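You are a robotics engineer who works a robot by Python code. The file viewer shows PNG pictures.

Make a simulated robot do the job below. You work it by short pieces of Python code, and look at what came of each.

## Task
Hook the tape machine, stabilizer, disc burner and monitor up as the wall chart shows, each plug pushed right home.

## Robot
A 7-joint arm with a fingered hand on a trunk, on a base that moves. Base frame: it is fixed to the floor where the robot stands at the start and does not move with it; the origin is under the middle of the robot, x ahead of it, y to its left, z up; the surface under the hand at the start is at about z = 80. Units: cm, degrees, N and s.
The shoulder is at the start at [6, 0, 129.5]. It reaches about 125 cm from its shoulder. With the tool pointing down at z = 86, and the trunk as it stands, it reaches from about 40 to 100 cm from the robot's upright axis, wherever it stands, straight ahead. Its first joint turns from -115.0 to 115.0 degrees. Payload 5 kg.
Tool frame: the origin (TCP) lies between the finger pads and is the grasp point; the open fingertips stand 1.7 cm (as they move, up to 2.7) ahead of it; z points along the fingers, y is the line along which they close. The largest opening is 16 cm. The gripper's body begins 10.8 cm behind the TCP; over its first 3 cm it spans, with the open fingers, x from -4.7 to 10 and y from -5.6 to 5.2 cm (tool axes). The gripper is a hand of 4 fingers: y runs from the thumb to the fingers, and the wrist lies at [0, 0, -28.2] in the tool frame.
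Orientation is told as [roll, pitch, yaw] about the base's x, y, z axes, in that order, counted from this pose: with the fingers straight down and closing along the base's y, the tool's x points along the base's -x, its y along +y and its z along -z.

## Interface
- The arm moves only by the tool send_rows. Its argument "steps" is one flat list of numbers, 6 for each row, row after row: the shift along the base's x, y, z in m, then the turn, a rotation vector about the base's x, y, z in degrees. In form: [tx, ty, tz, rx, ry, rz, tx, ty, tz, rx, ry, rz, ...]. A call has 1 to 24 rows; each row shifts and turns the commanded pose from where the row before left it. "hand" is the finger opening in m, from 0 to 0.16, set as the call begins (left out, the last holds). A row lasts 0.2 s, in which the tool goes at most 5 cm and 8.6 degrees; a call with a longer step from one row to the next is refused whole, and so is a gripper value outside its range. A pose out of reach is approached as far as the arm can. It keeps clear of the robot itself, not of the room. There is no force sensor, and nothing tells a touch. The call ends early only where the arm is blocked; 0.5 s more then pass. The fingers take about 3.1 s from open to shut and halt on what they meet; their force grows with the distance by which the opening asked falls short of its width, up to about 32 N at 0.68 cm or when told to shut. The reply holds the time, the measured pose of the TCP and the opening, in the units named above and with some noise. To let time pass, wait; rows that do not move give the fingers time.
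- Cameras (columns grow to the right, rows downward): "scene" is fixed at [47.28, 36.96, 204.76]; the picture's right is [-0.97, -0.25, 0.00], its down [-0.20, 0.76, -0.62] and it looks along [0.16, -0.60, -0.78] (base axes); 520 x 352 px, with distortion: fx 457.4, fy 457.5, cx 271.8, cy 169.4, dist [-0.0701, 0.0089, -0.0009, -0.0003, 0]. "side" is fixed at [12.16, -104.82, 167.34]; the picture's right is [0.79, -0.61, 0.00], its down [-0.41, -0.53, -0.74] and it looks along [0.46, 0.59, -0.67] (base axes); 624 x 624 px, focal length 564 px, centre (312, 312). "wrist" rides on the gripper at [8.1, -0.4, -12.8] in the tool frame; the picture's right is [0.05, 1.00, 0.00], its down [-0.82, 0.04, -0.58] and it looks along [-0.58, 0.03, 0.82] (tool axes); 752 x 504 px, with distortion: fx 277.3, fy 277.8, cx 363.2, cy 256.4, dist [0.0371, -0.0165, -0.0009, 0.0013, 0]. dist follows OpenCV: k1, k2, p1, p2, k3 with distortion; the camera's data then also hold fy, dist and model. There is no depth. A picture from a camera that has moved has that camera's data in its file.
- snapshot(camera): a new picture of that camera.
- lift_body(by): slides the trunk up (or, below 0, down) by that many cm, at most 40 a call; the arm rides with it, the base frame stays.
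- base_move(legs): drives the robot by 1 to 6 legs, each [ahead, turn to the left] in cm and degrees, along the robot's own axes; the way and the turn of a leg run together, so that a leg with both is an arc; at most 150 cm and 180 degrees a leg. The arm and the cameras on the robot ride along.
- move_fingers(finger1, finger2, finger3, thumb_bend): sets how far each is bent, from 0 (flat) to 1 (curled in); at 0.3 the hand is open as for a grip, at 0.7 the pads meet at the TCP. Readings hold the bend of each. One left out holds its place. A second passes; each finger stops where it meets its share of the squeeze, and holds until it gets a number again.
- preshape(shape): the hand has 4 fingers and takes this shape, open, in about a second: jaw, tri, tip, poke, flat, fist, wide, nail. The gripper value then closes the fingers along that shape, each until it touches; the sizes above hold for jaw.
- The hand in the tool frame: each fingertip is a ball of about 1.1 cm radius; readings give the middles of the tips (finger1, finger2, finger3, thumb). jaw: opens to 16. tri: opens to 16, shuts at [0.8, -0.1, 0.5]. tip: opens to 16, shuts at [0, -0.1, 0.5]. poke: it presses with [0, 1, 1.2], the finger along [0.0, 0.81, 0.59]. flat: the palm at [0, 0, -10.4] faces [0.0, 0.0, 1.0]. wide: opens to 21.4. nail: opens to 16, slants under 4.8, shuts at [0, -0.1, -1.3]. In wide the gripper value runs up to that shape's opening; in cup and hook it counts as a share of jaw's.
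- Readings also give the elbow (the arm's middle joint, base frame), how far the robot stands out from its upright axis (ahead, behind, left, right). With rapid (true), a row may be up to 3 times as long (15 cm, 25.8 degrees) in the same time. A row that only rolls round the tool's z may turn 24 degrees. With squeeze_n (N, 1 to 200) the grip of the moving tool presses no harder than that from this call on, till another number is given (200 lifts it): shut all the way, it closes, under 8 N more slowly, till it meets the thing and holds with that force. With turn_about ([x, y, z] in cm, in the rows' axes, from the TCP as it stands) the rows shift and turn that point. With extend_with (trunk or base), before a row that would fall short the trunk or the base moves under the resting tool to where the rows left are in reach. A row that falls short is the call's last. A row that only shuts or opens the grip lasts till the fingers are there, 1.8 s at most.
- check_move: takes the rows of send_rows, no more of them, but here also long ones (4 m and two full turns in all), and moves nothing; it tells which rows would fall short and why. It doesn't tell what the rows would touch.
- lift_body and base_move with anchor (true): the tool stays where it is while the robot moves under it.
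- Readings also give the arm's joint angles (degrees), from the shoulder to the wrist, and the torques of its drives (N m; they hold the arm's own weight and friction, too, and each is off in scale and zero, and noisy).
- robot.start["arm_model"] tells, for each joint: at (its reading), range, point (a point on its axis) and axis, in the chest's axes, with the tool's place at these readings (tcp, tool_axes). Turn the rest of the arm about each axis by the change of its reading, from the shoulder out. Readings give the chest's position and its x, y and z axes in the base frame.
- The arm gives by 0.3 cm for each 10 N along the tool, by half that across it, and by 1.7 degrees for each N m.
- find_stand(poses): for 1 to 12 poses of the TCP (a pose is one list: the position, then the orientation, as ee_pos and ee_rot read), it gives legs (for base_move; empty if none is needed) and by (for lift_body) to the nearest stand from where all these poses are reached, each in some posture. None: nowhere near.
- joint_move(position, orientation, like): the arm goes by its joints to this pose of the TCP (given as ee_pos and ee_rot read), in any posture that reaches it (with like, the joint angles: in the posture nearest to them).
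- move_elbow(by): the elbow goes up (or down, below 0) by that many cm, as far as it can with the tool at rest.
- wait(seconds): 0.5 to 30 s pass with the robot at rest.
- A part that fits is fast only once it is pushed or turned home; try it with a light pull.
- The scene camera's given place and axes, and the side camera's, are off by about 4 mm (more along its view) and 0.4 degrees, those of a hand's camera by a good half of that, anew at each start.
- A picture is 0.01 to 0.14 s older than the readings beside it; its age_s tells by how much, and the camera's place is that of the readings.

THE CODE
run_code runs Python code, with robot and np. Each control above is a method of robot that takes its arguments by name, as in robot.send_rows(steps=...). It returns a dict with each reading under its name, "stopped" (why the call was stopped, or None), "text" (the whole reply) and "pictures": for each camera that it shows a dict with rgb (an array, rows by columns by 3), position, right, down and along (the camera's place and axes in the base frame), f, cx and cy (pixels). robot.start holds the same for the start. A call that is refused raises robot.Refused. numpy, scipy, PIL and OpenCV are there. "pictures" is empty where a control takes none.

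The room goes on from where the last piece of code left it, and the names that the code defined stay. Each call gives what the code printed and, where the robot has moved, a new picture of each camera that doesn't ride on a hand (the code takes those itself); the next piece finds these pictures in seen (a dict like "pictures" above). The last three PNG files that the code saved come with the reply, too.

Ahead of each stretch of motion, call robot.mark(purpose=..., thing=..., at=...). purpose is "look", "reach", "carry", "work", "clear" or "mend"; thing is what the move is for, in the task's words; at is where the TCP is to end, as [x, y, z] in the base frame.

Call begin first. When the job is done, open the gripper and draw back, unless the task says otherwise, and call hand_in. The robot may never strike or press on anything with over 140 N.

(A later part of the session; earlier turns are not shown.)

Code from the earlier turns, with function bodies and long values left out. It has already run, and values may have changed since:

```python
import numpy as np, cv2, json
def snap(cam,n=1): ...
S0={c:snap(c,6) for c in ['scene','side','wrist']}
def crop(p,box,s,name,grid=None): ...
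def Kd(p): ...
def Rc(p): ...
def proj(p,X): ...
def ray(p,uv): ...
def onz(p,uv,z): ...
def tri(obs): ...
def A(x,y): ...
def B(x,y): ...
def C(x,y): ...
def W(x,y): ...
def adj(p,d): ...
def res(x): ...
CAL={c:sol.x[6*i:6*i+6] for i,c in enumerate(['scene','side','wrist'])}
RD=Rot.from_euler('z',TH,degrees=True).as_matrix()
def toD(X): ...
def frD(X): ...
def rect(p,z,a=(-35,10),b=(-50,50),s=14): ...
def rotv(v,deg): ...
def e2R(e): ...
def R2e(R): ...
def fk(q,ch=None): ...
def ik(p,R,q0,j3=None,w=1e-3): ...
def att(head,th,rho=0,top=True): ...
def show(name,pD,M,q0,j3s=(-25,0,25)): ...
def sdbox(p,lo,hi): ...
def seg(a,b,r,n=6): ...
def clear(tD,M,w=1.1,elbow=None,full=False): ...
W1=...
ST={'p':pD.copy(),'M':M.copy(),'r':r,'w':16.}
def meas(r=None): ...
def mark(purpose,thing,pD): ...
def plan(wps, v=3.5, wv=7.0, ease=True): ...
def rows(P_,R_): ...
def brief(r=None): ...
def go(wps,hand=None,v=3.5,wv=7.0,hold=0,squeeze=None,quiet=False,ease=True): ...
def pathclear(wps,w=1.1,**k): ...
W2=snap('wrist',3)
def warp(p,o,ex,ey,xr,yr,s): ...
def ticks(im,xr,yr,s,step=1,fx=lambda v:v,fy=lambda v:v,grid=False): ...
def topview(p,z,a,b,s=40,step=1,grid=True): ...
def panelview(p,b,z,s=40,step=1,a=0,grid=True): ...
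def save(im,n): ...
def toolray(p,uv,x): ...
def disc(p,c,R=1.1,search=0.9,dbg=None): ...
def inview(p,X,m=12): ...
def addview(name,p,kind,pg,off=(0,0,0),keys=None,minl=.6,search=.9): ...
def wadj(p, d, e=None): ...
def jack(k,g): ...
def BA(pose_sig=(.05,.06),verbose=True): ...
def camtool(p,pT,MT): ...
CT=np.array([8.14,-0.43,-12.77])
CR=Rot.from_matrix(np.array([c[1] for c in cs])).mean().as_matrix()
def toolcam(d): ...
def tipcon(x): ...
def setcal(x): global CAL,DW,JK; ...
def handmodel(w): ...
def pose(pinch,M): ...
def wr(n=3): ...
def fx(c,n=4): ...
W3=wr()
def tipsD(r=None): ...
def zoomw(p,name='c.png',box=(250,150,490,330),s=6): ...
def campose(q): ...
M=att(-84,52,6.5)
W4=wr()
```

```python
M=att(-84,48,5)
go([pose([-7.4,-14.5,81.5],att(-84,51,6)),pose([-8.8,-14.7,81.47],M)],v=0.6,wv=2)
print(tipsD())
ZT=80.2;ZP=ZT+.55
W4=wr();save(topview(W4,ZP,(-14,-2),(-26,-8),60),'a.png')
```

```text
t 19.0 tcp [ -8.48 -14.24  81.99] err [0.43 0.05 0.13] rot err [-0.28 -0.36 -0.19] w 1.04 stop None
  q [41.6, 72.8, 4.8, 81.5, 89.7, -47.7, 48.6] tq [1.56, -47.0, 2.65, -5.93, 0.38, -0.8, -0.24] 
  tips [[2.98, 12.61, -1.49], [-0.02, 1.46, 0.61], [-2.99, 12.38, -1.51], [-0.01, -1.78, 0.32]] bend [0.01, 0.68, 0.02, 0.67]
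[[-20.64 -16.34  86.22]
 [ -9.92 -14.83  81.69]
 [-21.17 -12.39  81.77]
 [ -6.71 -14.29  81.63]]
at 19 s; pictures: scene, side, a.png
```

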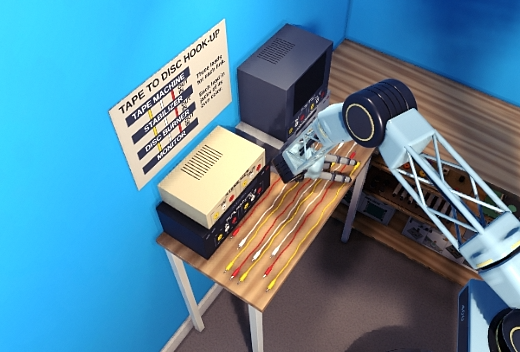

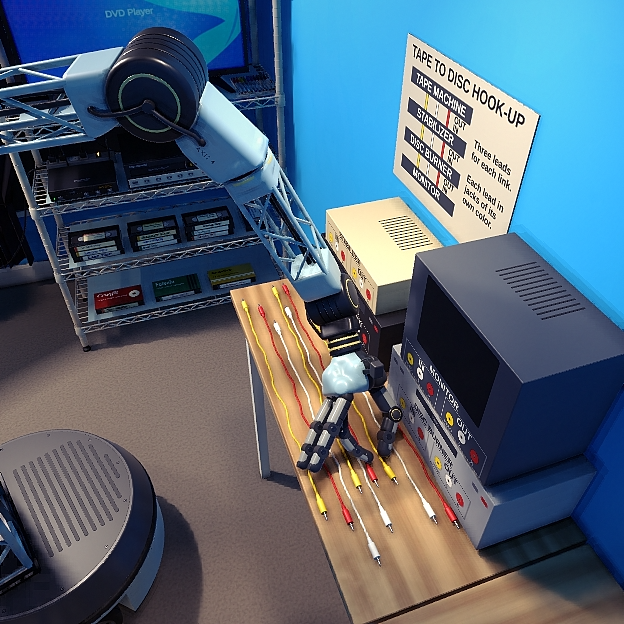

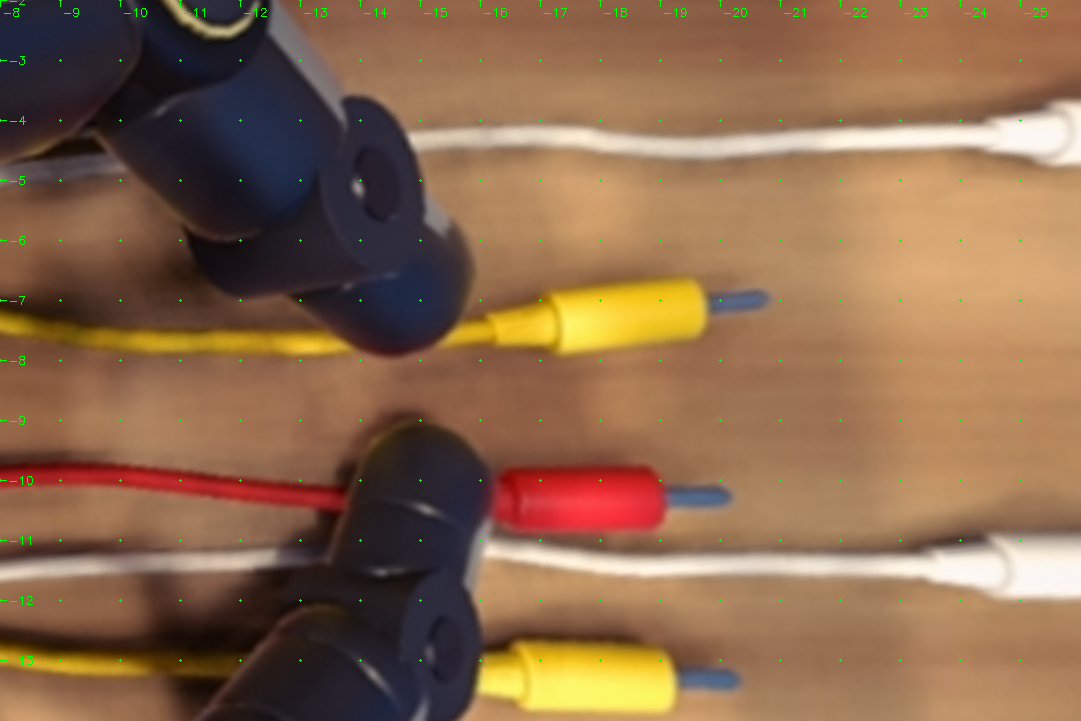

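```python
M=att(-84,48,5)
print(clear(*pose([-7.15,-18.1,81.45],M),w=1.3,full=True))
go([pose([-8.2,-15.0,82.2],M),pose([-7.25,-17.7,82.5],M),pose([-7.15,-18.1,82.0],M),pose([-7.15,-18.1,81.3],M)],hand=1.35,v=0.9,wv=2)
print(tipsD())
W4=wr();save(topview(W4,ZP,(-14,-2),(-26,-8),60),'a.png')
```

```text
[('thumb/table', 0.2), ('f2/table', 0.4), ('thumb/burn', 0.4), ('f3/table', 0.5), ('palm/burn', 1.4), ('palm/mon', 1.4), ('wrist/stab', 2.4), ('neck/burn', 3.2)]
t 21.0 tcp [ -7.13 -17.8   81.91] err [ 0.13 -0.12  0.22] rot err [-0.14 -0.54  0.14] w 1.32 stop None
  q [43.7, 74.5, 4.9, 76.6, 90.7, -46.6, 44.0] tq [-1.98, -48.77, 2.82, -7.17, -0.01, -0.17, -0.25] 
  tips [[2.98, 12.61, -1.49], [0.01, 1.68, 0.6], [-2.99, 12.38, -1.51], [0.0, -1.81, 0.37]] bend [0.01, 0.67, 0.02, 0.67]
[[-19.29 -19.99  86.1 ]
 [ -8.78 -18.44  81.65]
 [-19.83 -16.03  81.66]
 [ -5.33 -17.89  81.52]]
at 21 s; pictures: scene, side, a.png
```

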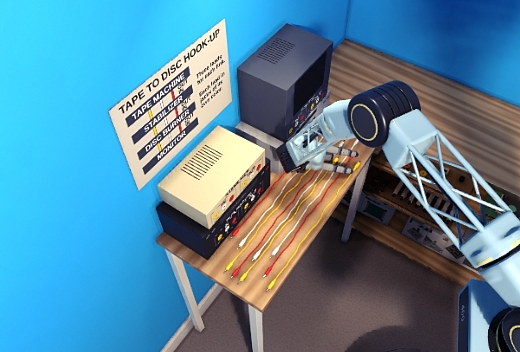

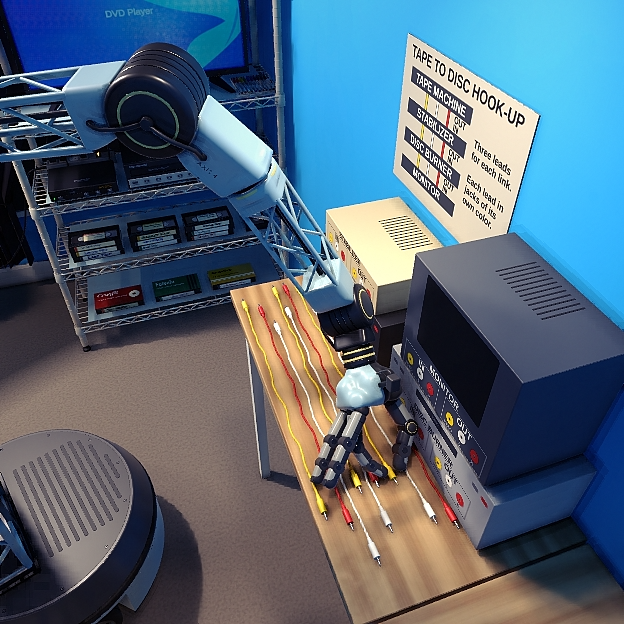

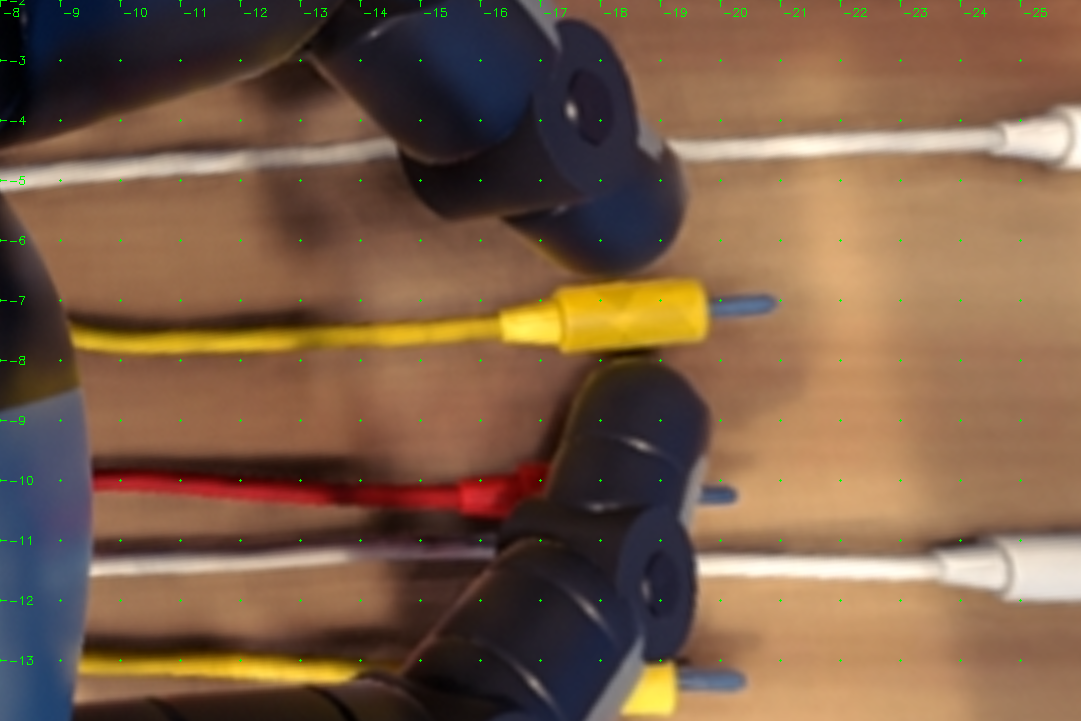

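```python
def grip(hand,sq=None,n=1):
    kw={'hand':hand/100}
    if sq is not None: kw['squeeze_n']=sq
    ST['r']=robot.send_rows(steps=[0.]*(6*n),**kw);ST['w']=hand;brief()
grip(0,12)
print(tipsD())
W5=wr();zoomw(W5,box=(280,180,450,300),s=8)
```

```text
t 22.5 tcp [ -7.13 -17.64  81.9 ] err [0.13 0.04 0.21] rot err [-0.3  -0.23 -0.13] w 0.03 stop None
  q [43.7, 74.7, 5.0, 76.3, 91.1, -47.0, 43.5] tq [0.51, -49.67, 1.99, -8.48, 0.05, -0.92, -0.29] 
  tips [[2.94, 11.59, -0.78], [0.04, 0.7, 0.47], [-3.03, 11.57, -0.77], [-0.06, -1.09, 0.28]] bend [0.09, 0.72, 0.09, 0.71]
[[-18.26 -20.16  85.58]
 [ -7.81 -18.09  81.68]
 [-19.01 -16.26  81.12]
 [ -6.05 -17.7   81.58]]
at 23 s; pictures: scene, side, c.png
```

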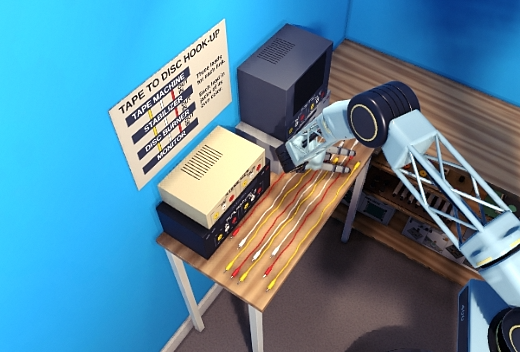

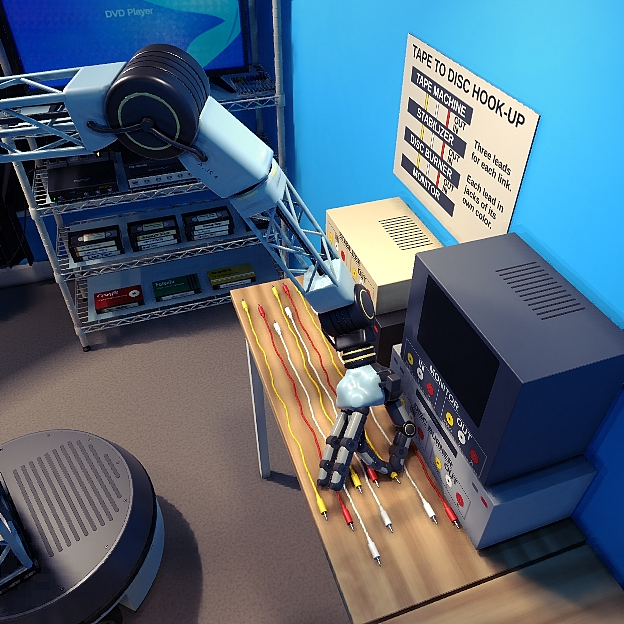

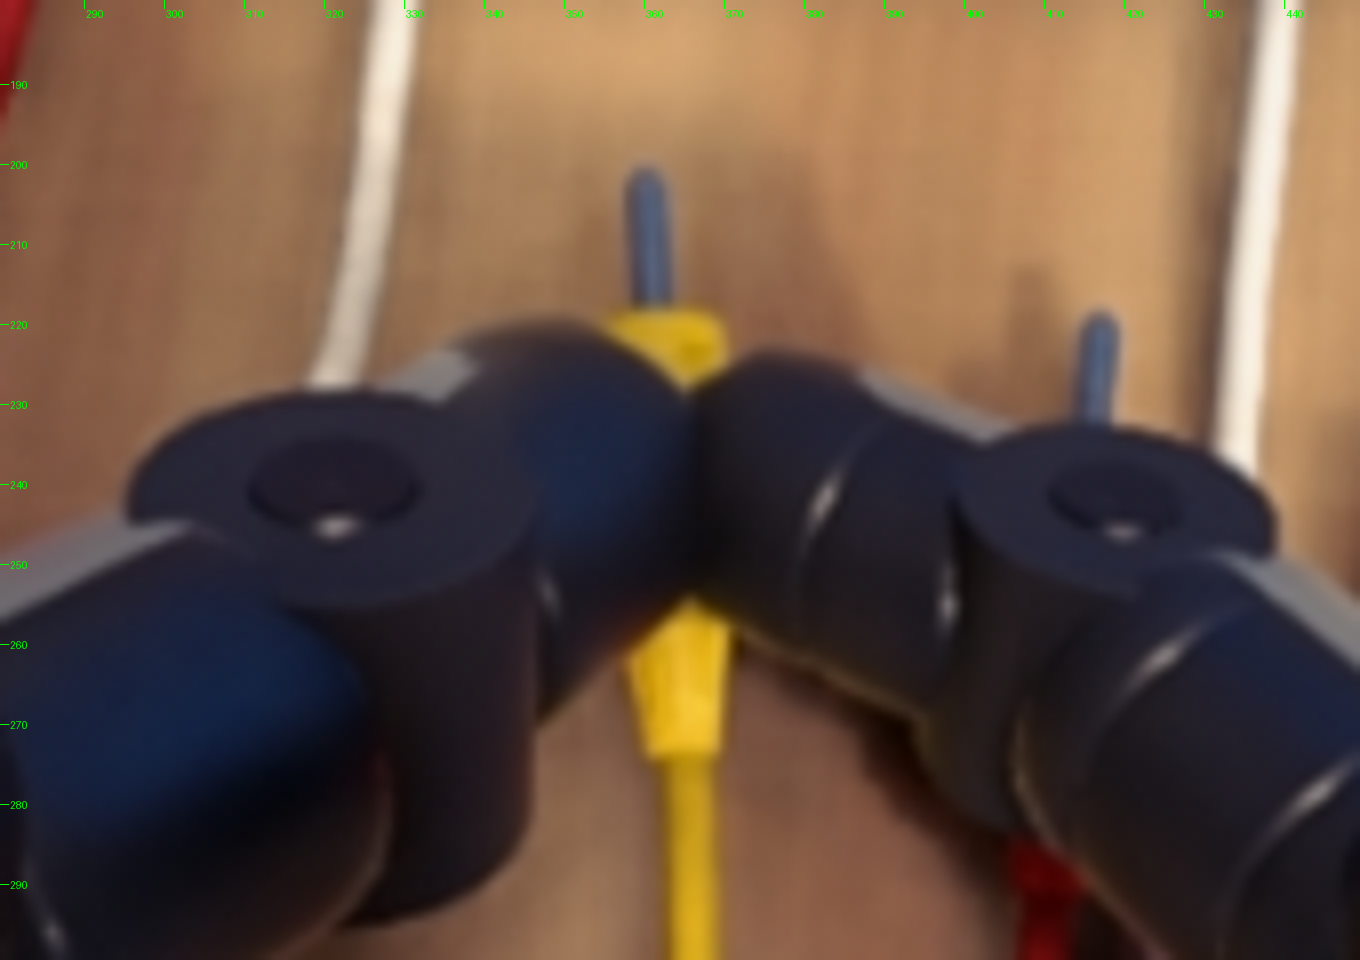

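```python
mark('carry','right plug of the inner yellow lead',ST['p']+[0,0,1.5])
go([(ST['p']+[-.1,0,1.4],ST['M'])],v=0.7)
print(tipsD())
W6=wr();zoomw(W6,box=(280,180,450,300),s=8)
p=fx('side');crop(p,(340,430,430,510),12,'b.png')
```

```text
t 24.2 tcp [ -7.43 -17.68  83.09] err [-0.06  0.    0.  ] rot err [-0.23 -0.08  0.02] w 0.03 stop None
  q [43.9, 73.3, 5.2, 77.5, 91.4, -47.0, 43.0] tq [0.25, -54.12, 1.53, -10.16, -0.62, -1.31, -0.2] 
  tips [[2.97, 9.84, 0.34], [0.04, 0.7, 0.47], [-3.01, 9.88, 0.31], [0.01, -0.89, 0.34]] bend [0.24, 0.72, 0.24, 0.7]
[[-16.77 -20.91  85.92]
 [ -8.1  -18.13  82.87]
 [-17.61 -16.97  81.5 ]
 [ -6.53 -17.85  82.8 ]]
at 25 s; pictures: scene, side, c.png, b.png
```

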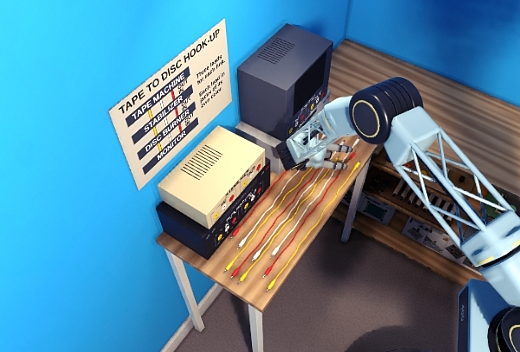

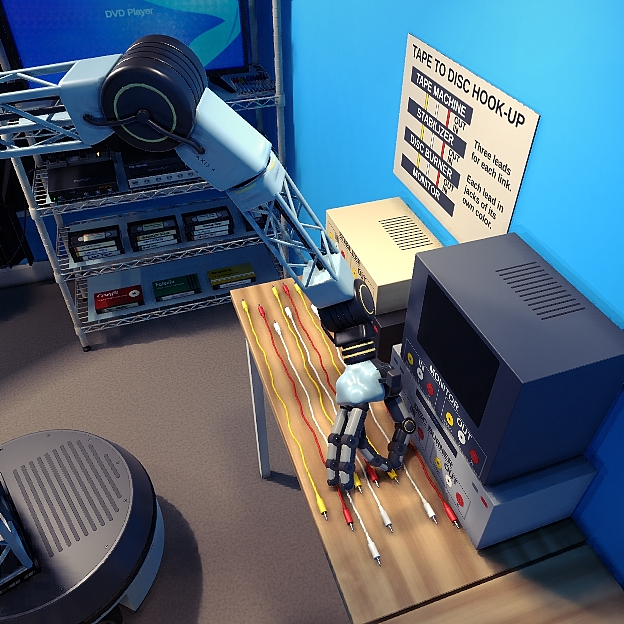

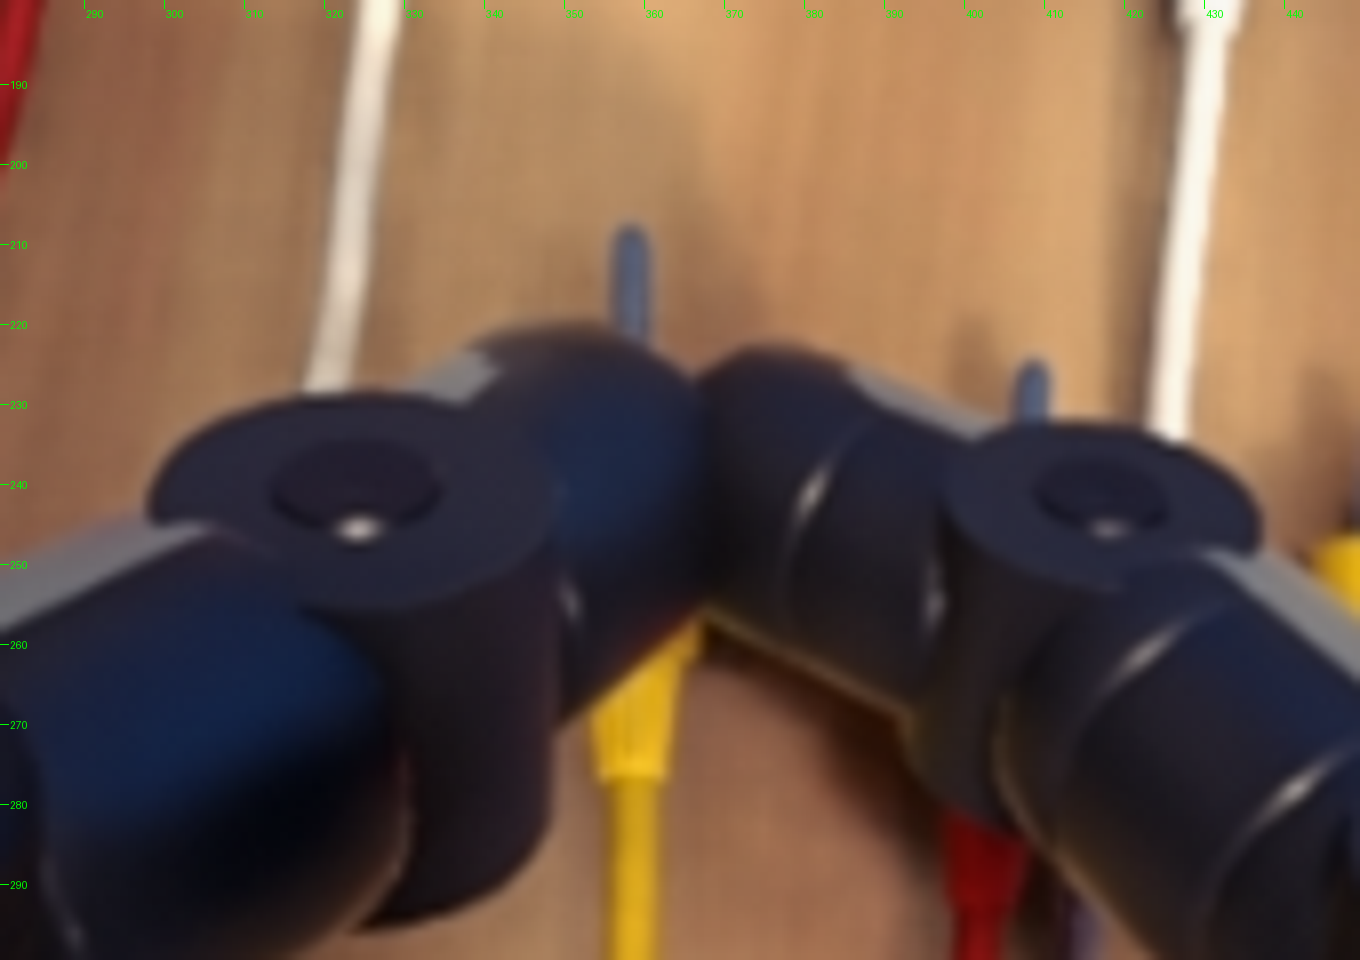

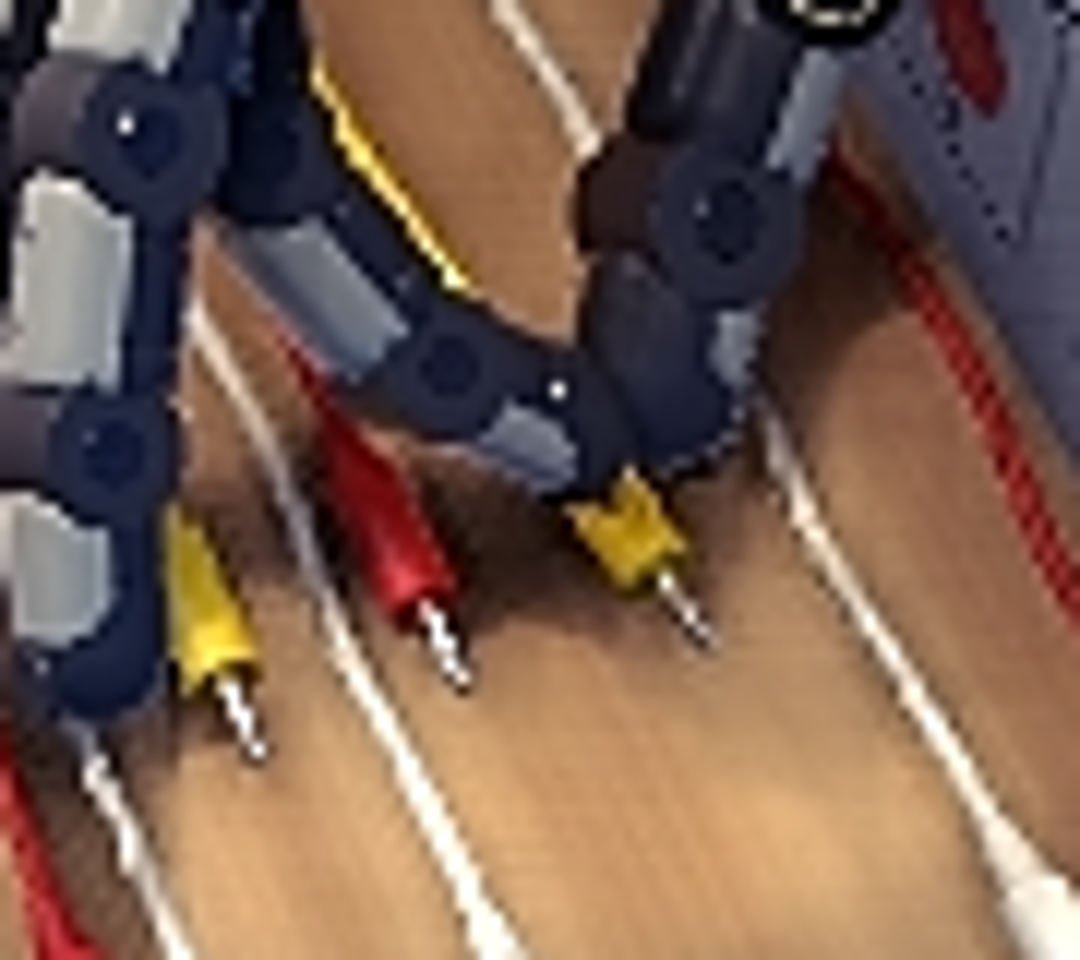

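```python
c=robot.check_move(steps=[0,0,0,0,0,0]);print(c['text']);print(c.keys())
import re
print(toD(np.array(eval(re.search(r'\[\[.*\]\]',c['text']).group(0)))))
save(np.vstack([panelview(wadj(W1,DW),(-32,-4),(79,87),50,a=-.36),panelview(wadj(W2,DW),(-32,-4),(79,87),50,a=-.36),panelview(adj(S0['side'],CAL['side']),(-32,-4),(79,87),50,a=-.36)]),'a.png')
crop(W6,(0,0,752,504),2,'c.png')
```

```text
every row is in reach
fingertips at the last pose, as now bent (base frame): [[47.4, -69.2, 85.8], [56.4, -69.4, 82.7], [47.9, -65.2, 81.4], [57.8, -69.5, 82.8]]
dict_keys(['stopped', 'text', 'every row is in reach', 'fingertips at the last pose, as now bent (base frame)', 'pictures'])
[[-16.42 -20.87  85.8 ]
 [ -7.83 -18.16  82.7 ]
 [-17.23 -16.92  81.4 ]
 [ -6.48 -17.8   82.8 ]]
at 25 s; pictures: scene, side, a.png, c.png
```

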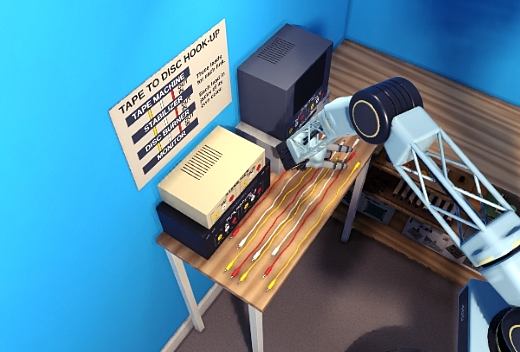

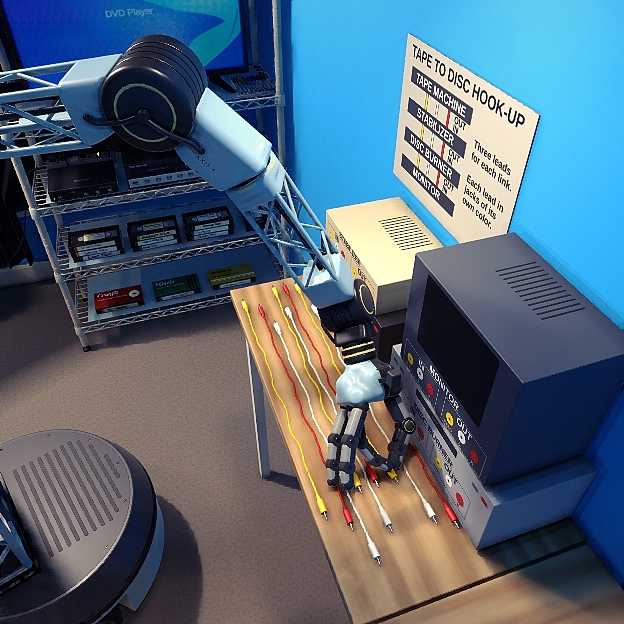

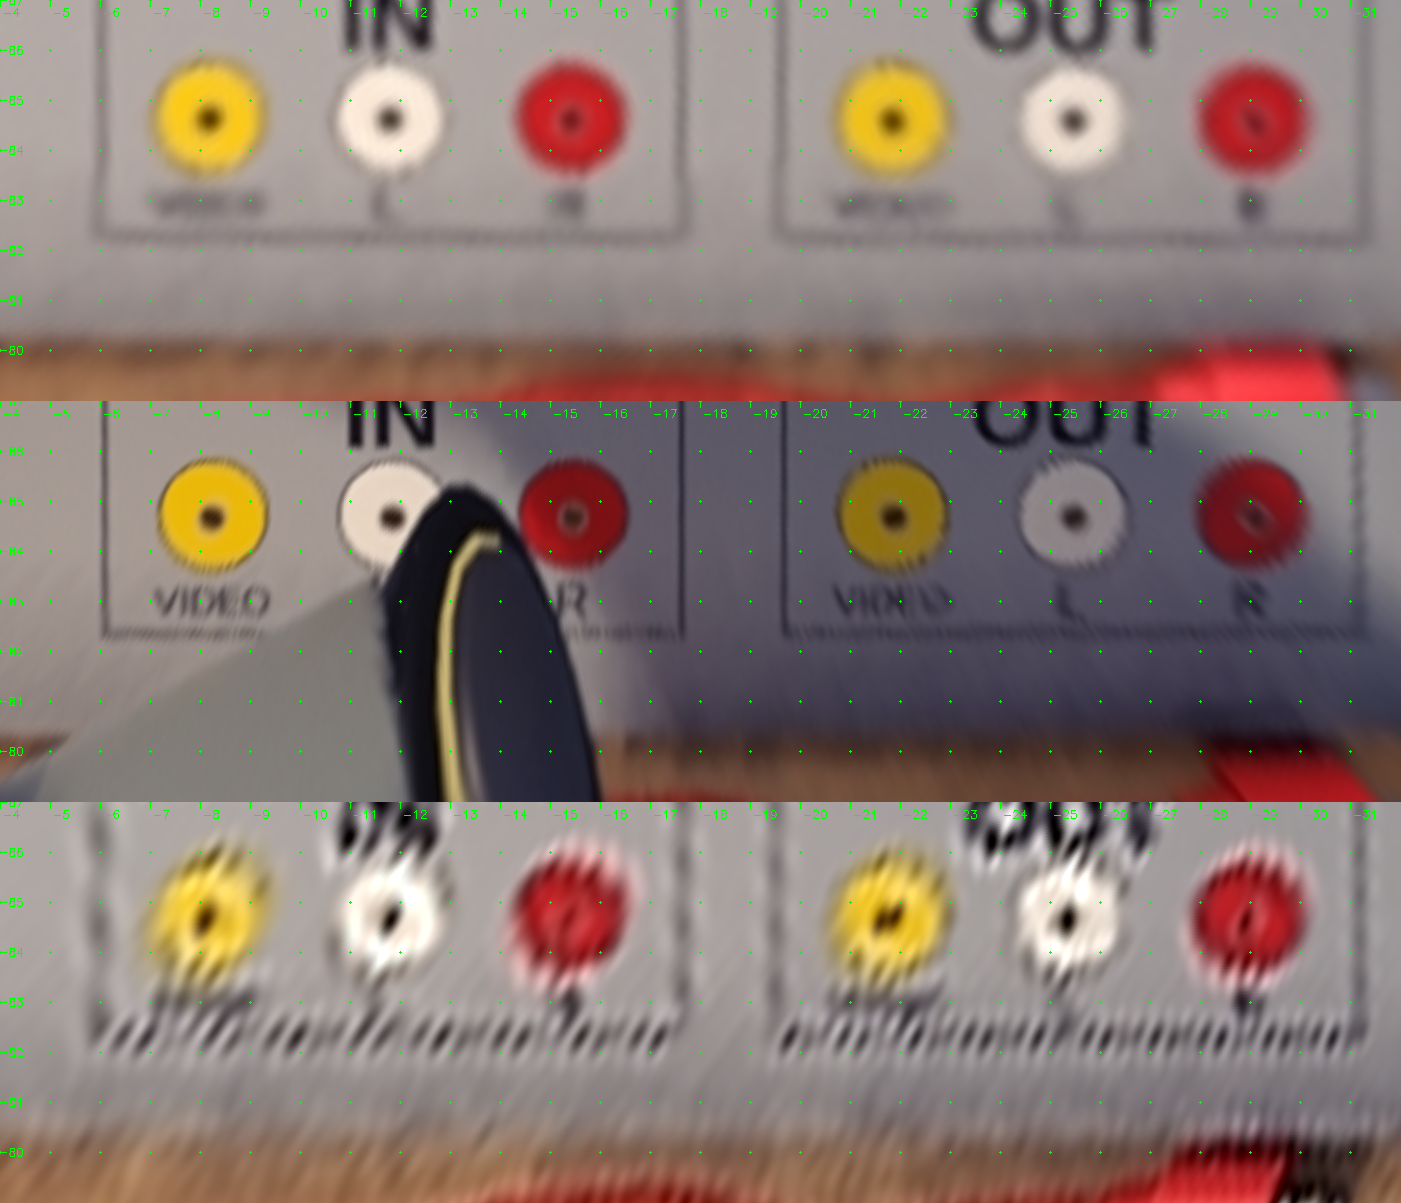

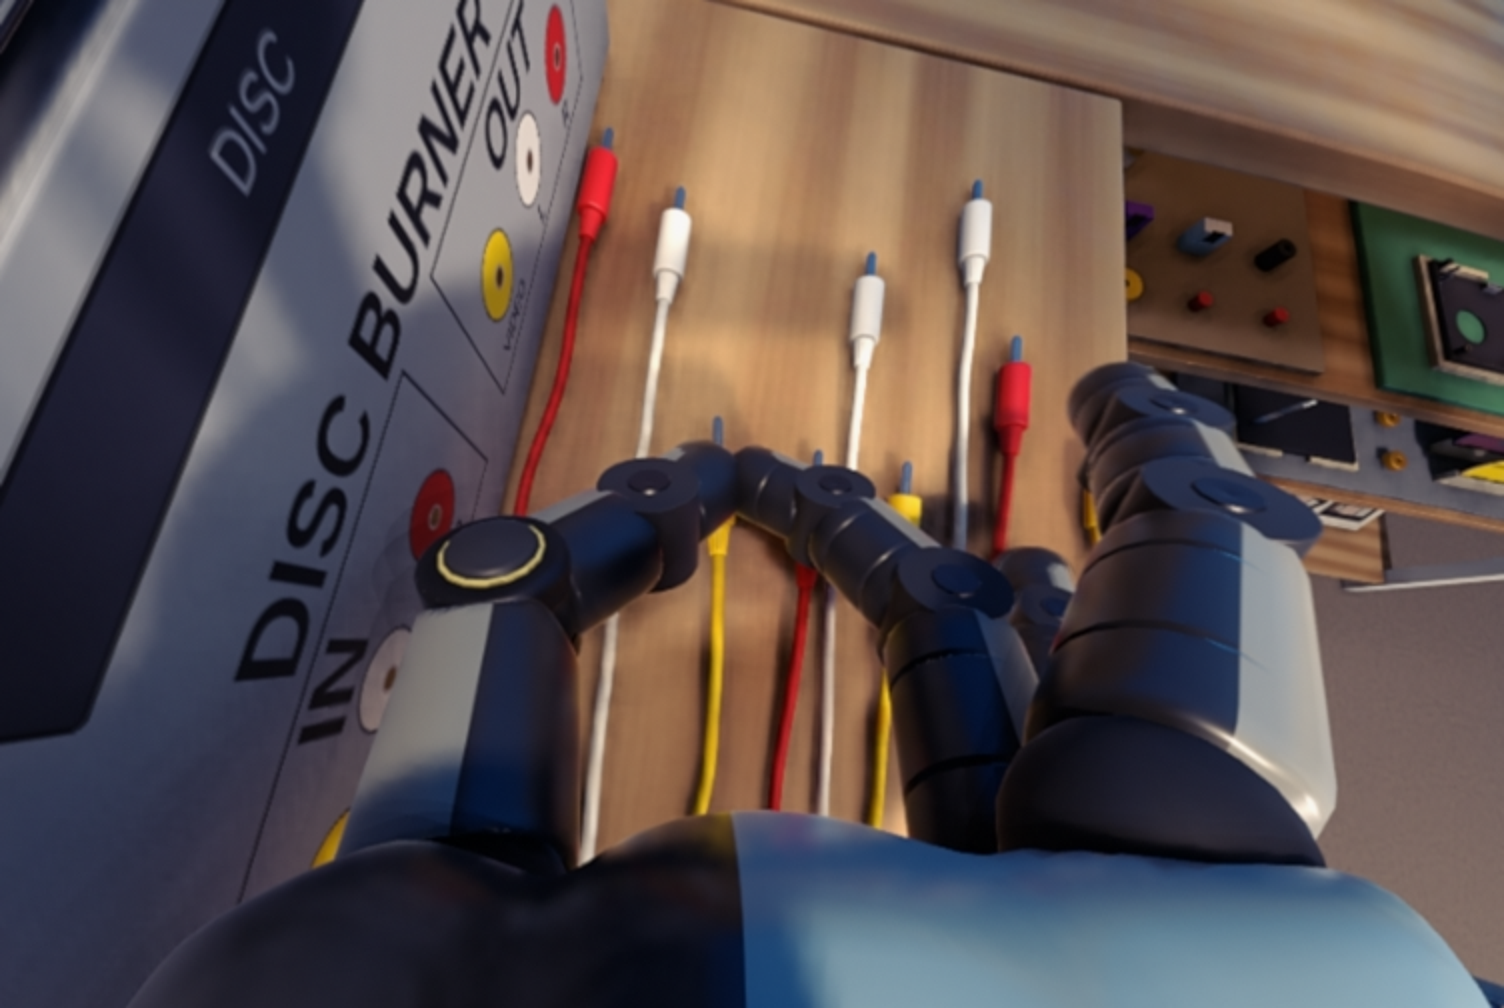

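```python
ZP=80.65
save(np.vstack([topview(W5,ZP,(-13,-3),(-26,-10),60),topview(W6,ZP,(-13,-3),(-26,-10),60)]),'a.png')
```

```text
at 25 s; pictures: a.png
```

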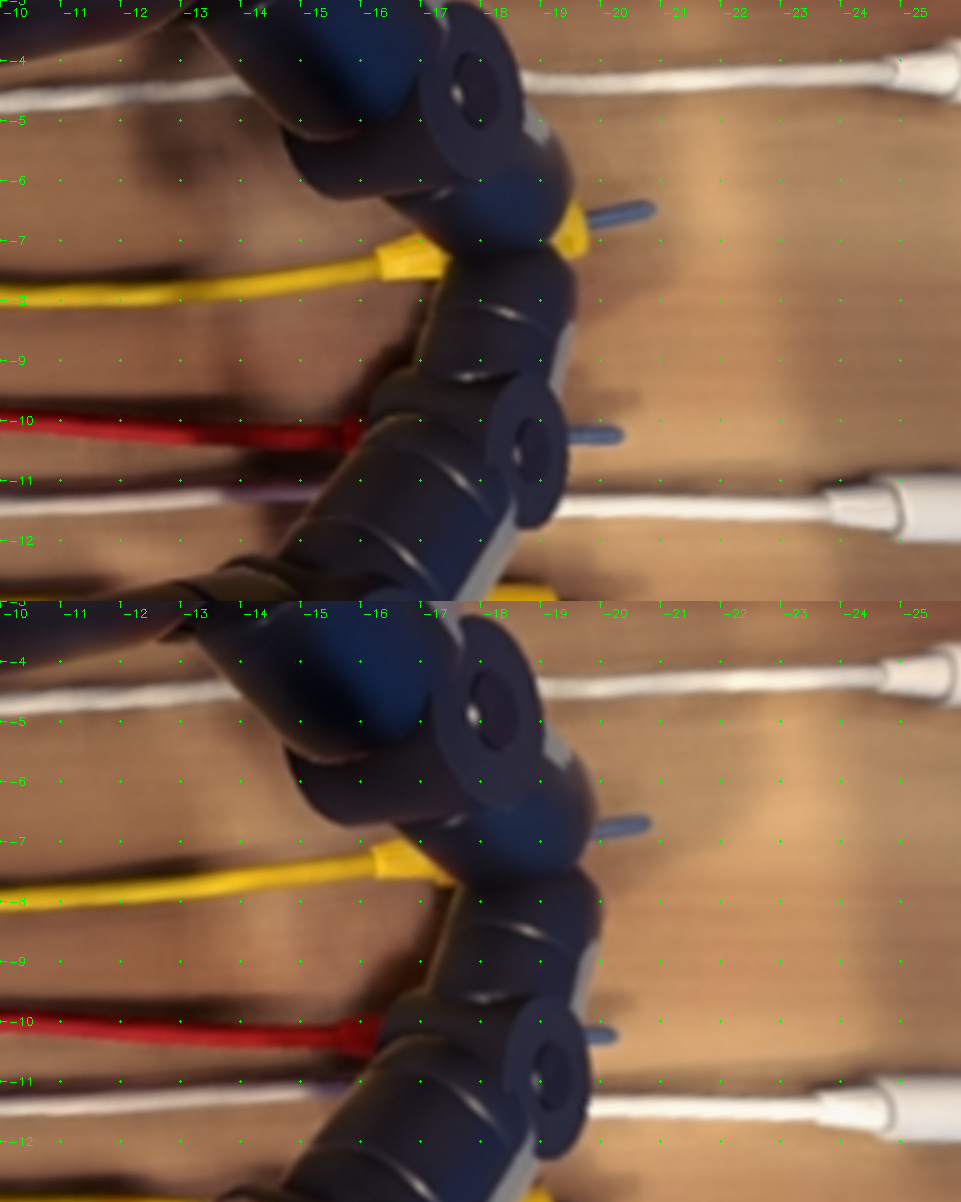

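```python
mark('mend','right plug of the inner yellow lead',pose([-7.9,-21.8,81.5],att(-87,47,4))[0])
grip(0.45,5)
M=att(-82,47,5)
go([pose([-7.1,-18.1,82.0],M),pose([-7.1,-18.1,81.5],M)],v=0.6,wv=2)
print(tipsD())
W6=wr();zoomw(W6,box=(280,180,450,300),s=8)
```

```text
t 25.9 tcp [ -7.42 -17.7   83.1 ] err [-0.06 -0.01  0.01] rot err [-0.23 -0.08  0.02] w 0.29 stop None
  q [43.9, 73.3, 5.2, 77.5, 91.4, -47.0, 42.9] tq [-0.51, -54.25, 2.06, -10.63, -0.68, -1.26, -0.14] 
  tips [[3.07, 12.52, -1.48], [-0.02, 1.26, 0.67], [-2.97, 12.05, -1.1], [0.02, -1.55, 0.39]] bend [0.01, 0.69, 0.04, 0.69]
t 27.1 tcp [ -7.31 -17.71  81.92] err [-0.08 -0.02  0.02] rot err [-0.16  0.1  -0.07] w 0.33 stop None
  q [44.3, 73.9, 5.2, 77.4, 90.2, -45.3, 42.4] tq [-0.62, -51.45, 1.79, -8.76, -0.32, -0.94, -0.17] 
  tips [[3.07, 12.52, -1.48], [-0.02, 1.26, 0.67], [-2.98, 12.46, -1.37], [-0.06, -1.41, 0.4]] bend [0.01, 0.69, 0.01, 0.69]
[[-19.23 -20.39  86.28]
 [ -8.53 -18.37  81.56]
 [-20.13 -16.44  81.78]
 [ -5.91 -17.78  81.48]]
at 27 s; pictures: scene, side, c.png
```

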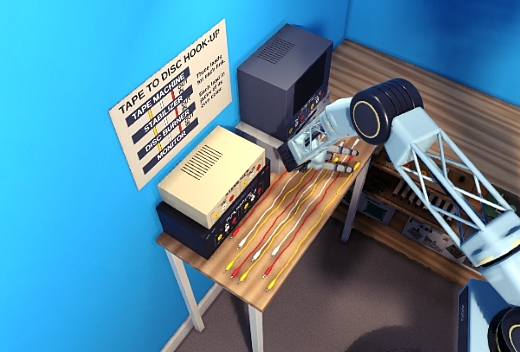

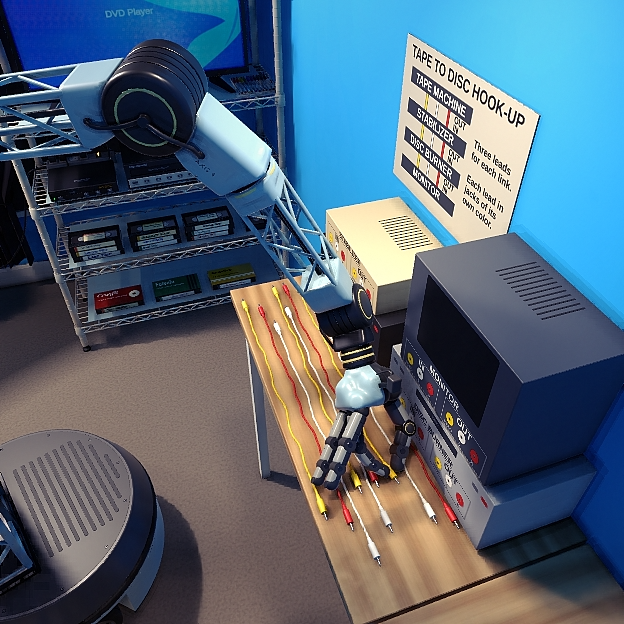

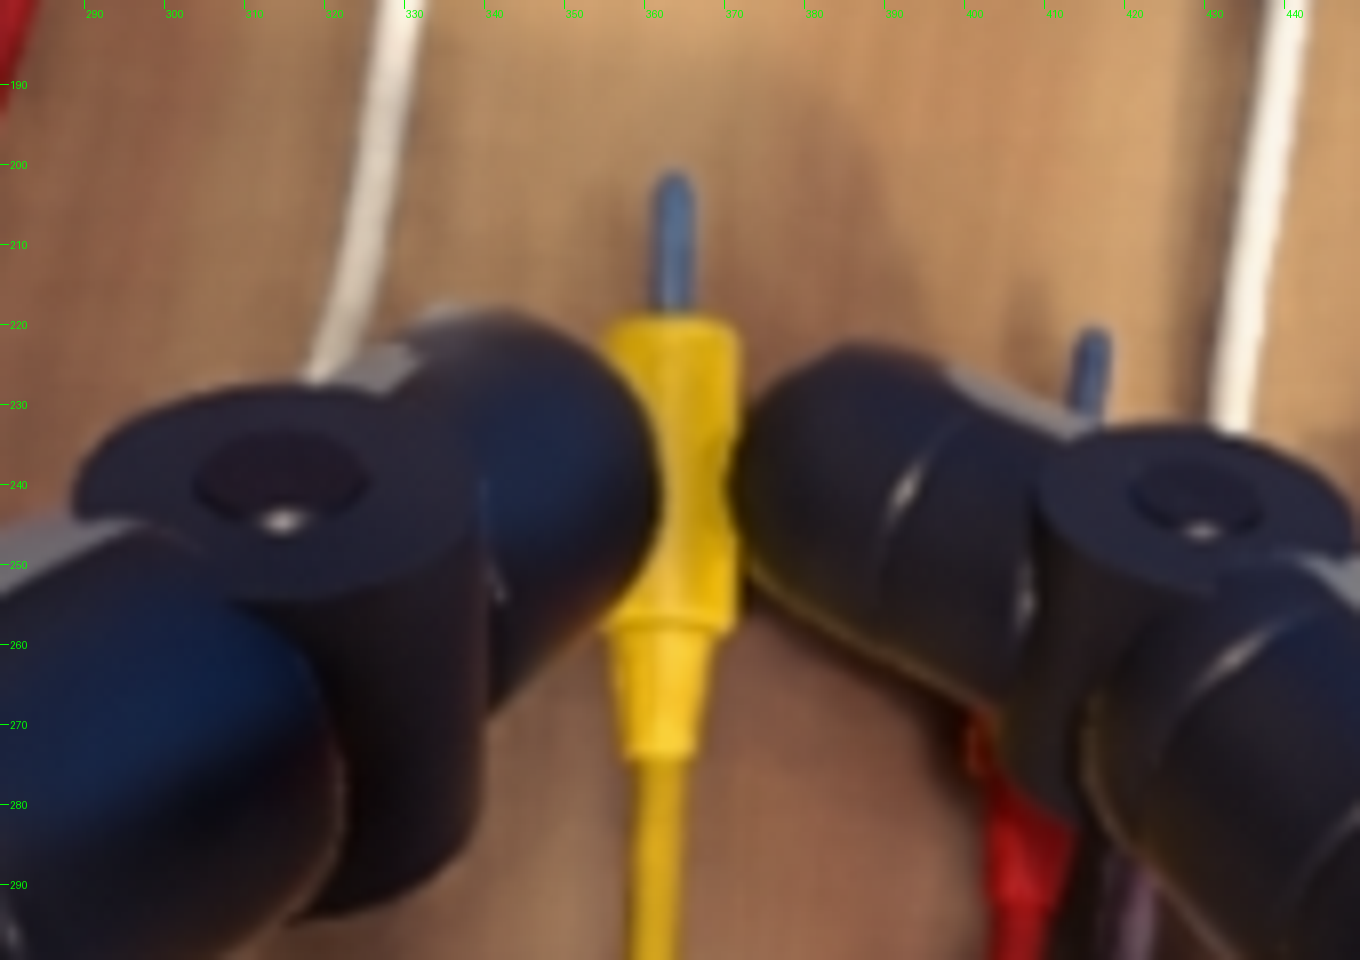

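```python
M=att(-80,45,8)
wp=[(ST['p']+[-.3,0,1.8],ST['M']),(np.array([-12.5,-18.5,86.5]),M)]
print(clear(wp[-1][0],M,16,full=True))
mark('mend','right plug of the inner yellow lead',wp[-1][0])
go(wp,v=2.5)
ST['r']=robot.preshape(shape='nail');brief()
```

```text
[('thumb/burn', 2.0), ('thumb/table', 3.8), ('thumb/mon', 4.8), ('f2/table', 6.1), ('f3/table', 6.5), ('palm/mon', 6.5), ('palm/burn', 7.2), ('cam/mon', 8.4)]
t 28.6 tcp [-12.54 -18.73  86.25] err [-0.04 -0.23 -0.25] rot err [ 0.07 -0.08 -0.01] w 0.42 stop None
  q [46.7, 66.3, 4.4, 88.1, 88.3, -42.6, 41.4] tq [-0.08, -52.18, 1.98, -9.07, -0.5, -1.23, -0.29] 
  tips [[3.07, 12.52, -1.48], [-0.03, 1.25, 0.71], [-2.98, 12.46, -1.37], [-0.02, -1.49, 0.39]] bend [0.01, 0.69, 0.01, 0.69]
t 29.5 tcp [-12.52 -18.69  86.25] err [-0.02 -0.19 -0.25] rot err [ 0.05 -0.01 -0.18] w 15.97 stop None
  q [46.7, 66.3, 4.5, 88.0, 88.6, -42.8, 41.2] tq [-0.09, -52.5, 1.54, -9.43, -0.59, -1.19, -0.16] 
  tips [[3.07, 12.52, -1.48], [-0.03, 8.84, 0.73], [-2.98, 12.46, -1.37], [0.01, -8.78, 0.62]] bend [0.01, 0.31, 0.01, 0.31]
at 30 s; pictures: scene, side
```

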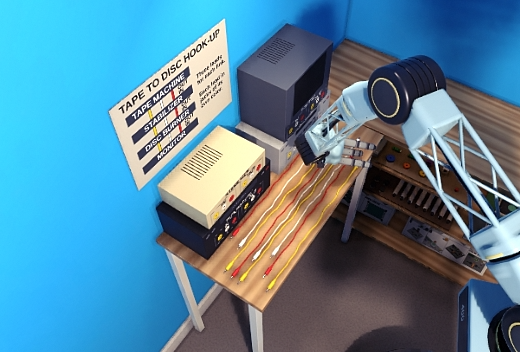

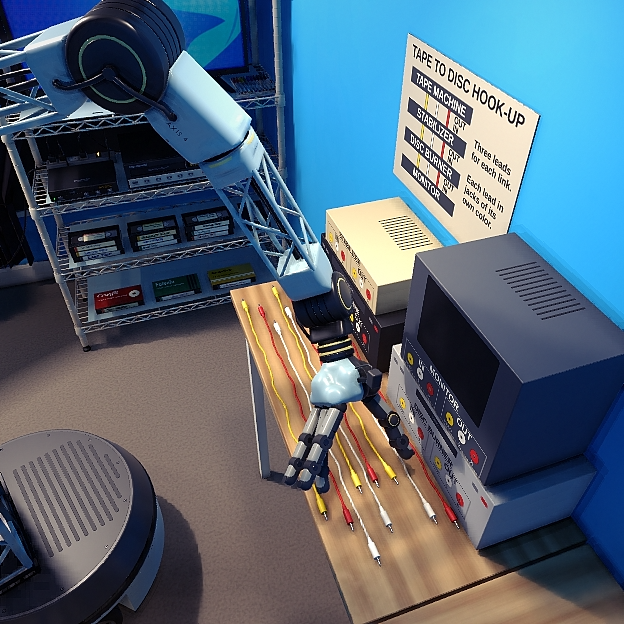

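```python
mark('reach','right plug of the inner yellow lead',[-9.5,-18.3,84.5])
go([(np.array([-12.0,-18.5,86.]),M)],hand=2.0,v=0.1,ease=False,quiet=True)
go([(np.array([-9.5,-18.3,84.5]),M)],v=0.5,ease=False)
W7=wr();crop(W7,(0,0,752,504),2,'a.png');zoomw(W7,box=(230,190,530,340),s=5)
p=fx('side');crop(p,(290,380,440,510),8,'b.png')
```

```text
t 35.9 tcp [ -9.45 -17.98  84.37] err [ 0.05  0.32 -0.13] rot err [ 0.13  0.08 -0.25] w 2.05 stop None
  q [45.9, 69.8, 5.6, 82.3, 91.2, -44.2, 38.0] tq [-0.82, -54.2, 1.96, -9.95, -0.68, -1.1, -0.18] 
  tips [[3.07, 12.52, -1.48], [0.01, 1.97, -1.27], [-2.96, 12.44, -1.46], [-0.04, -2.3, -1.38]] bend [0.01, 0.71, 0.01, 0.55]
at 36 s; pictures: scene, side, a.png, c.png, b.png
```

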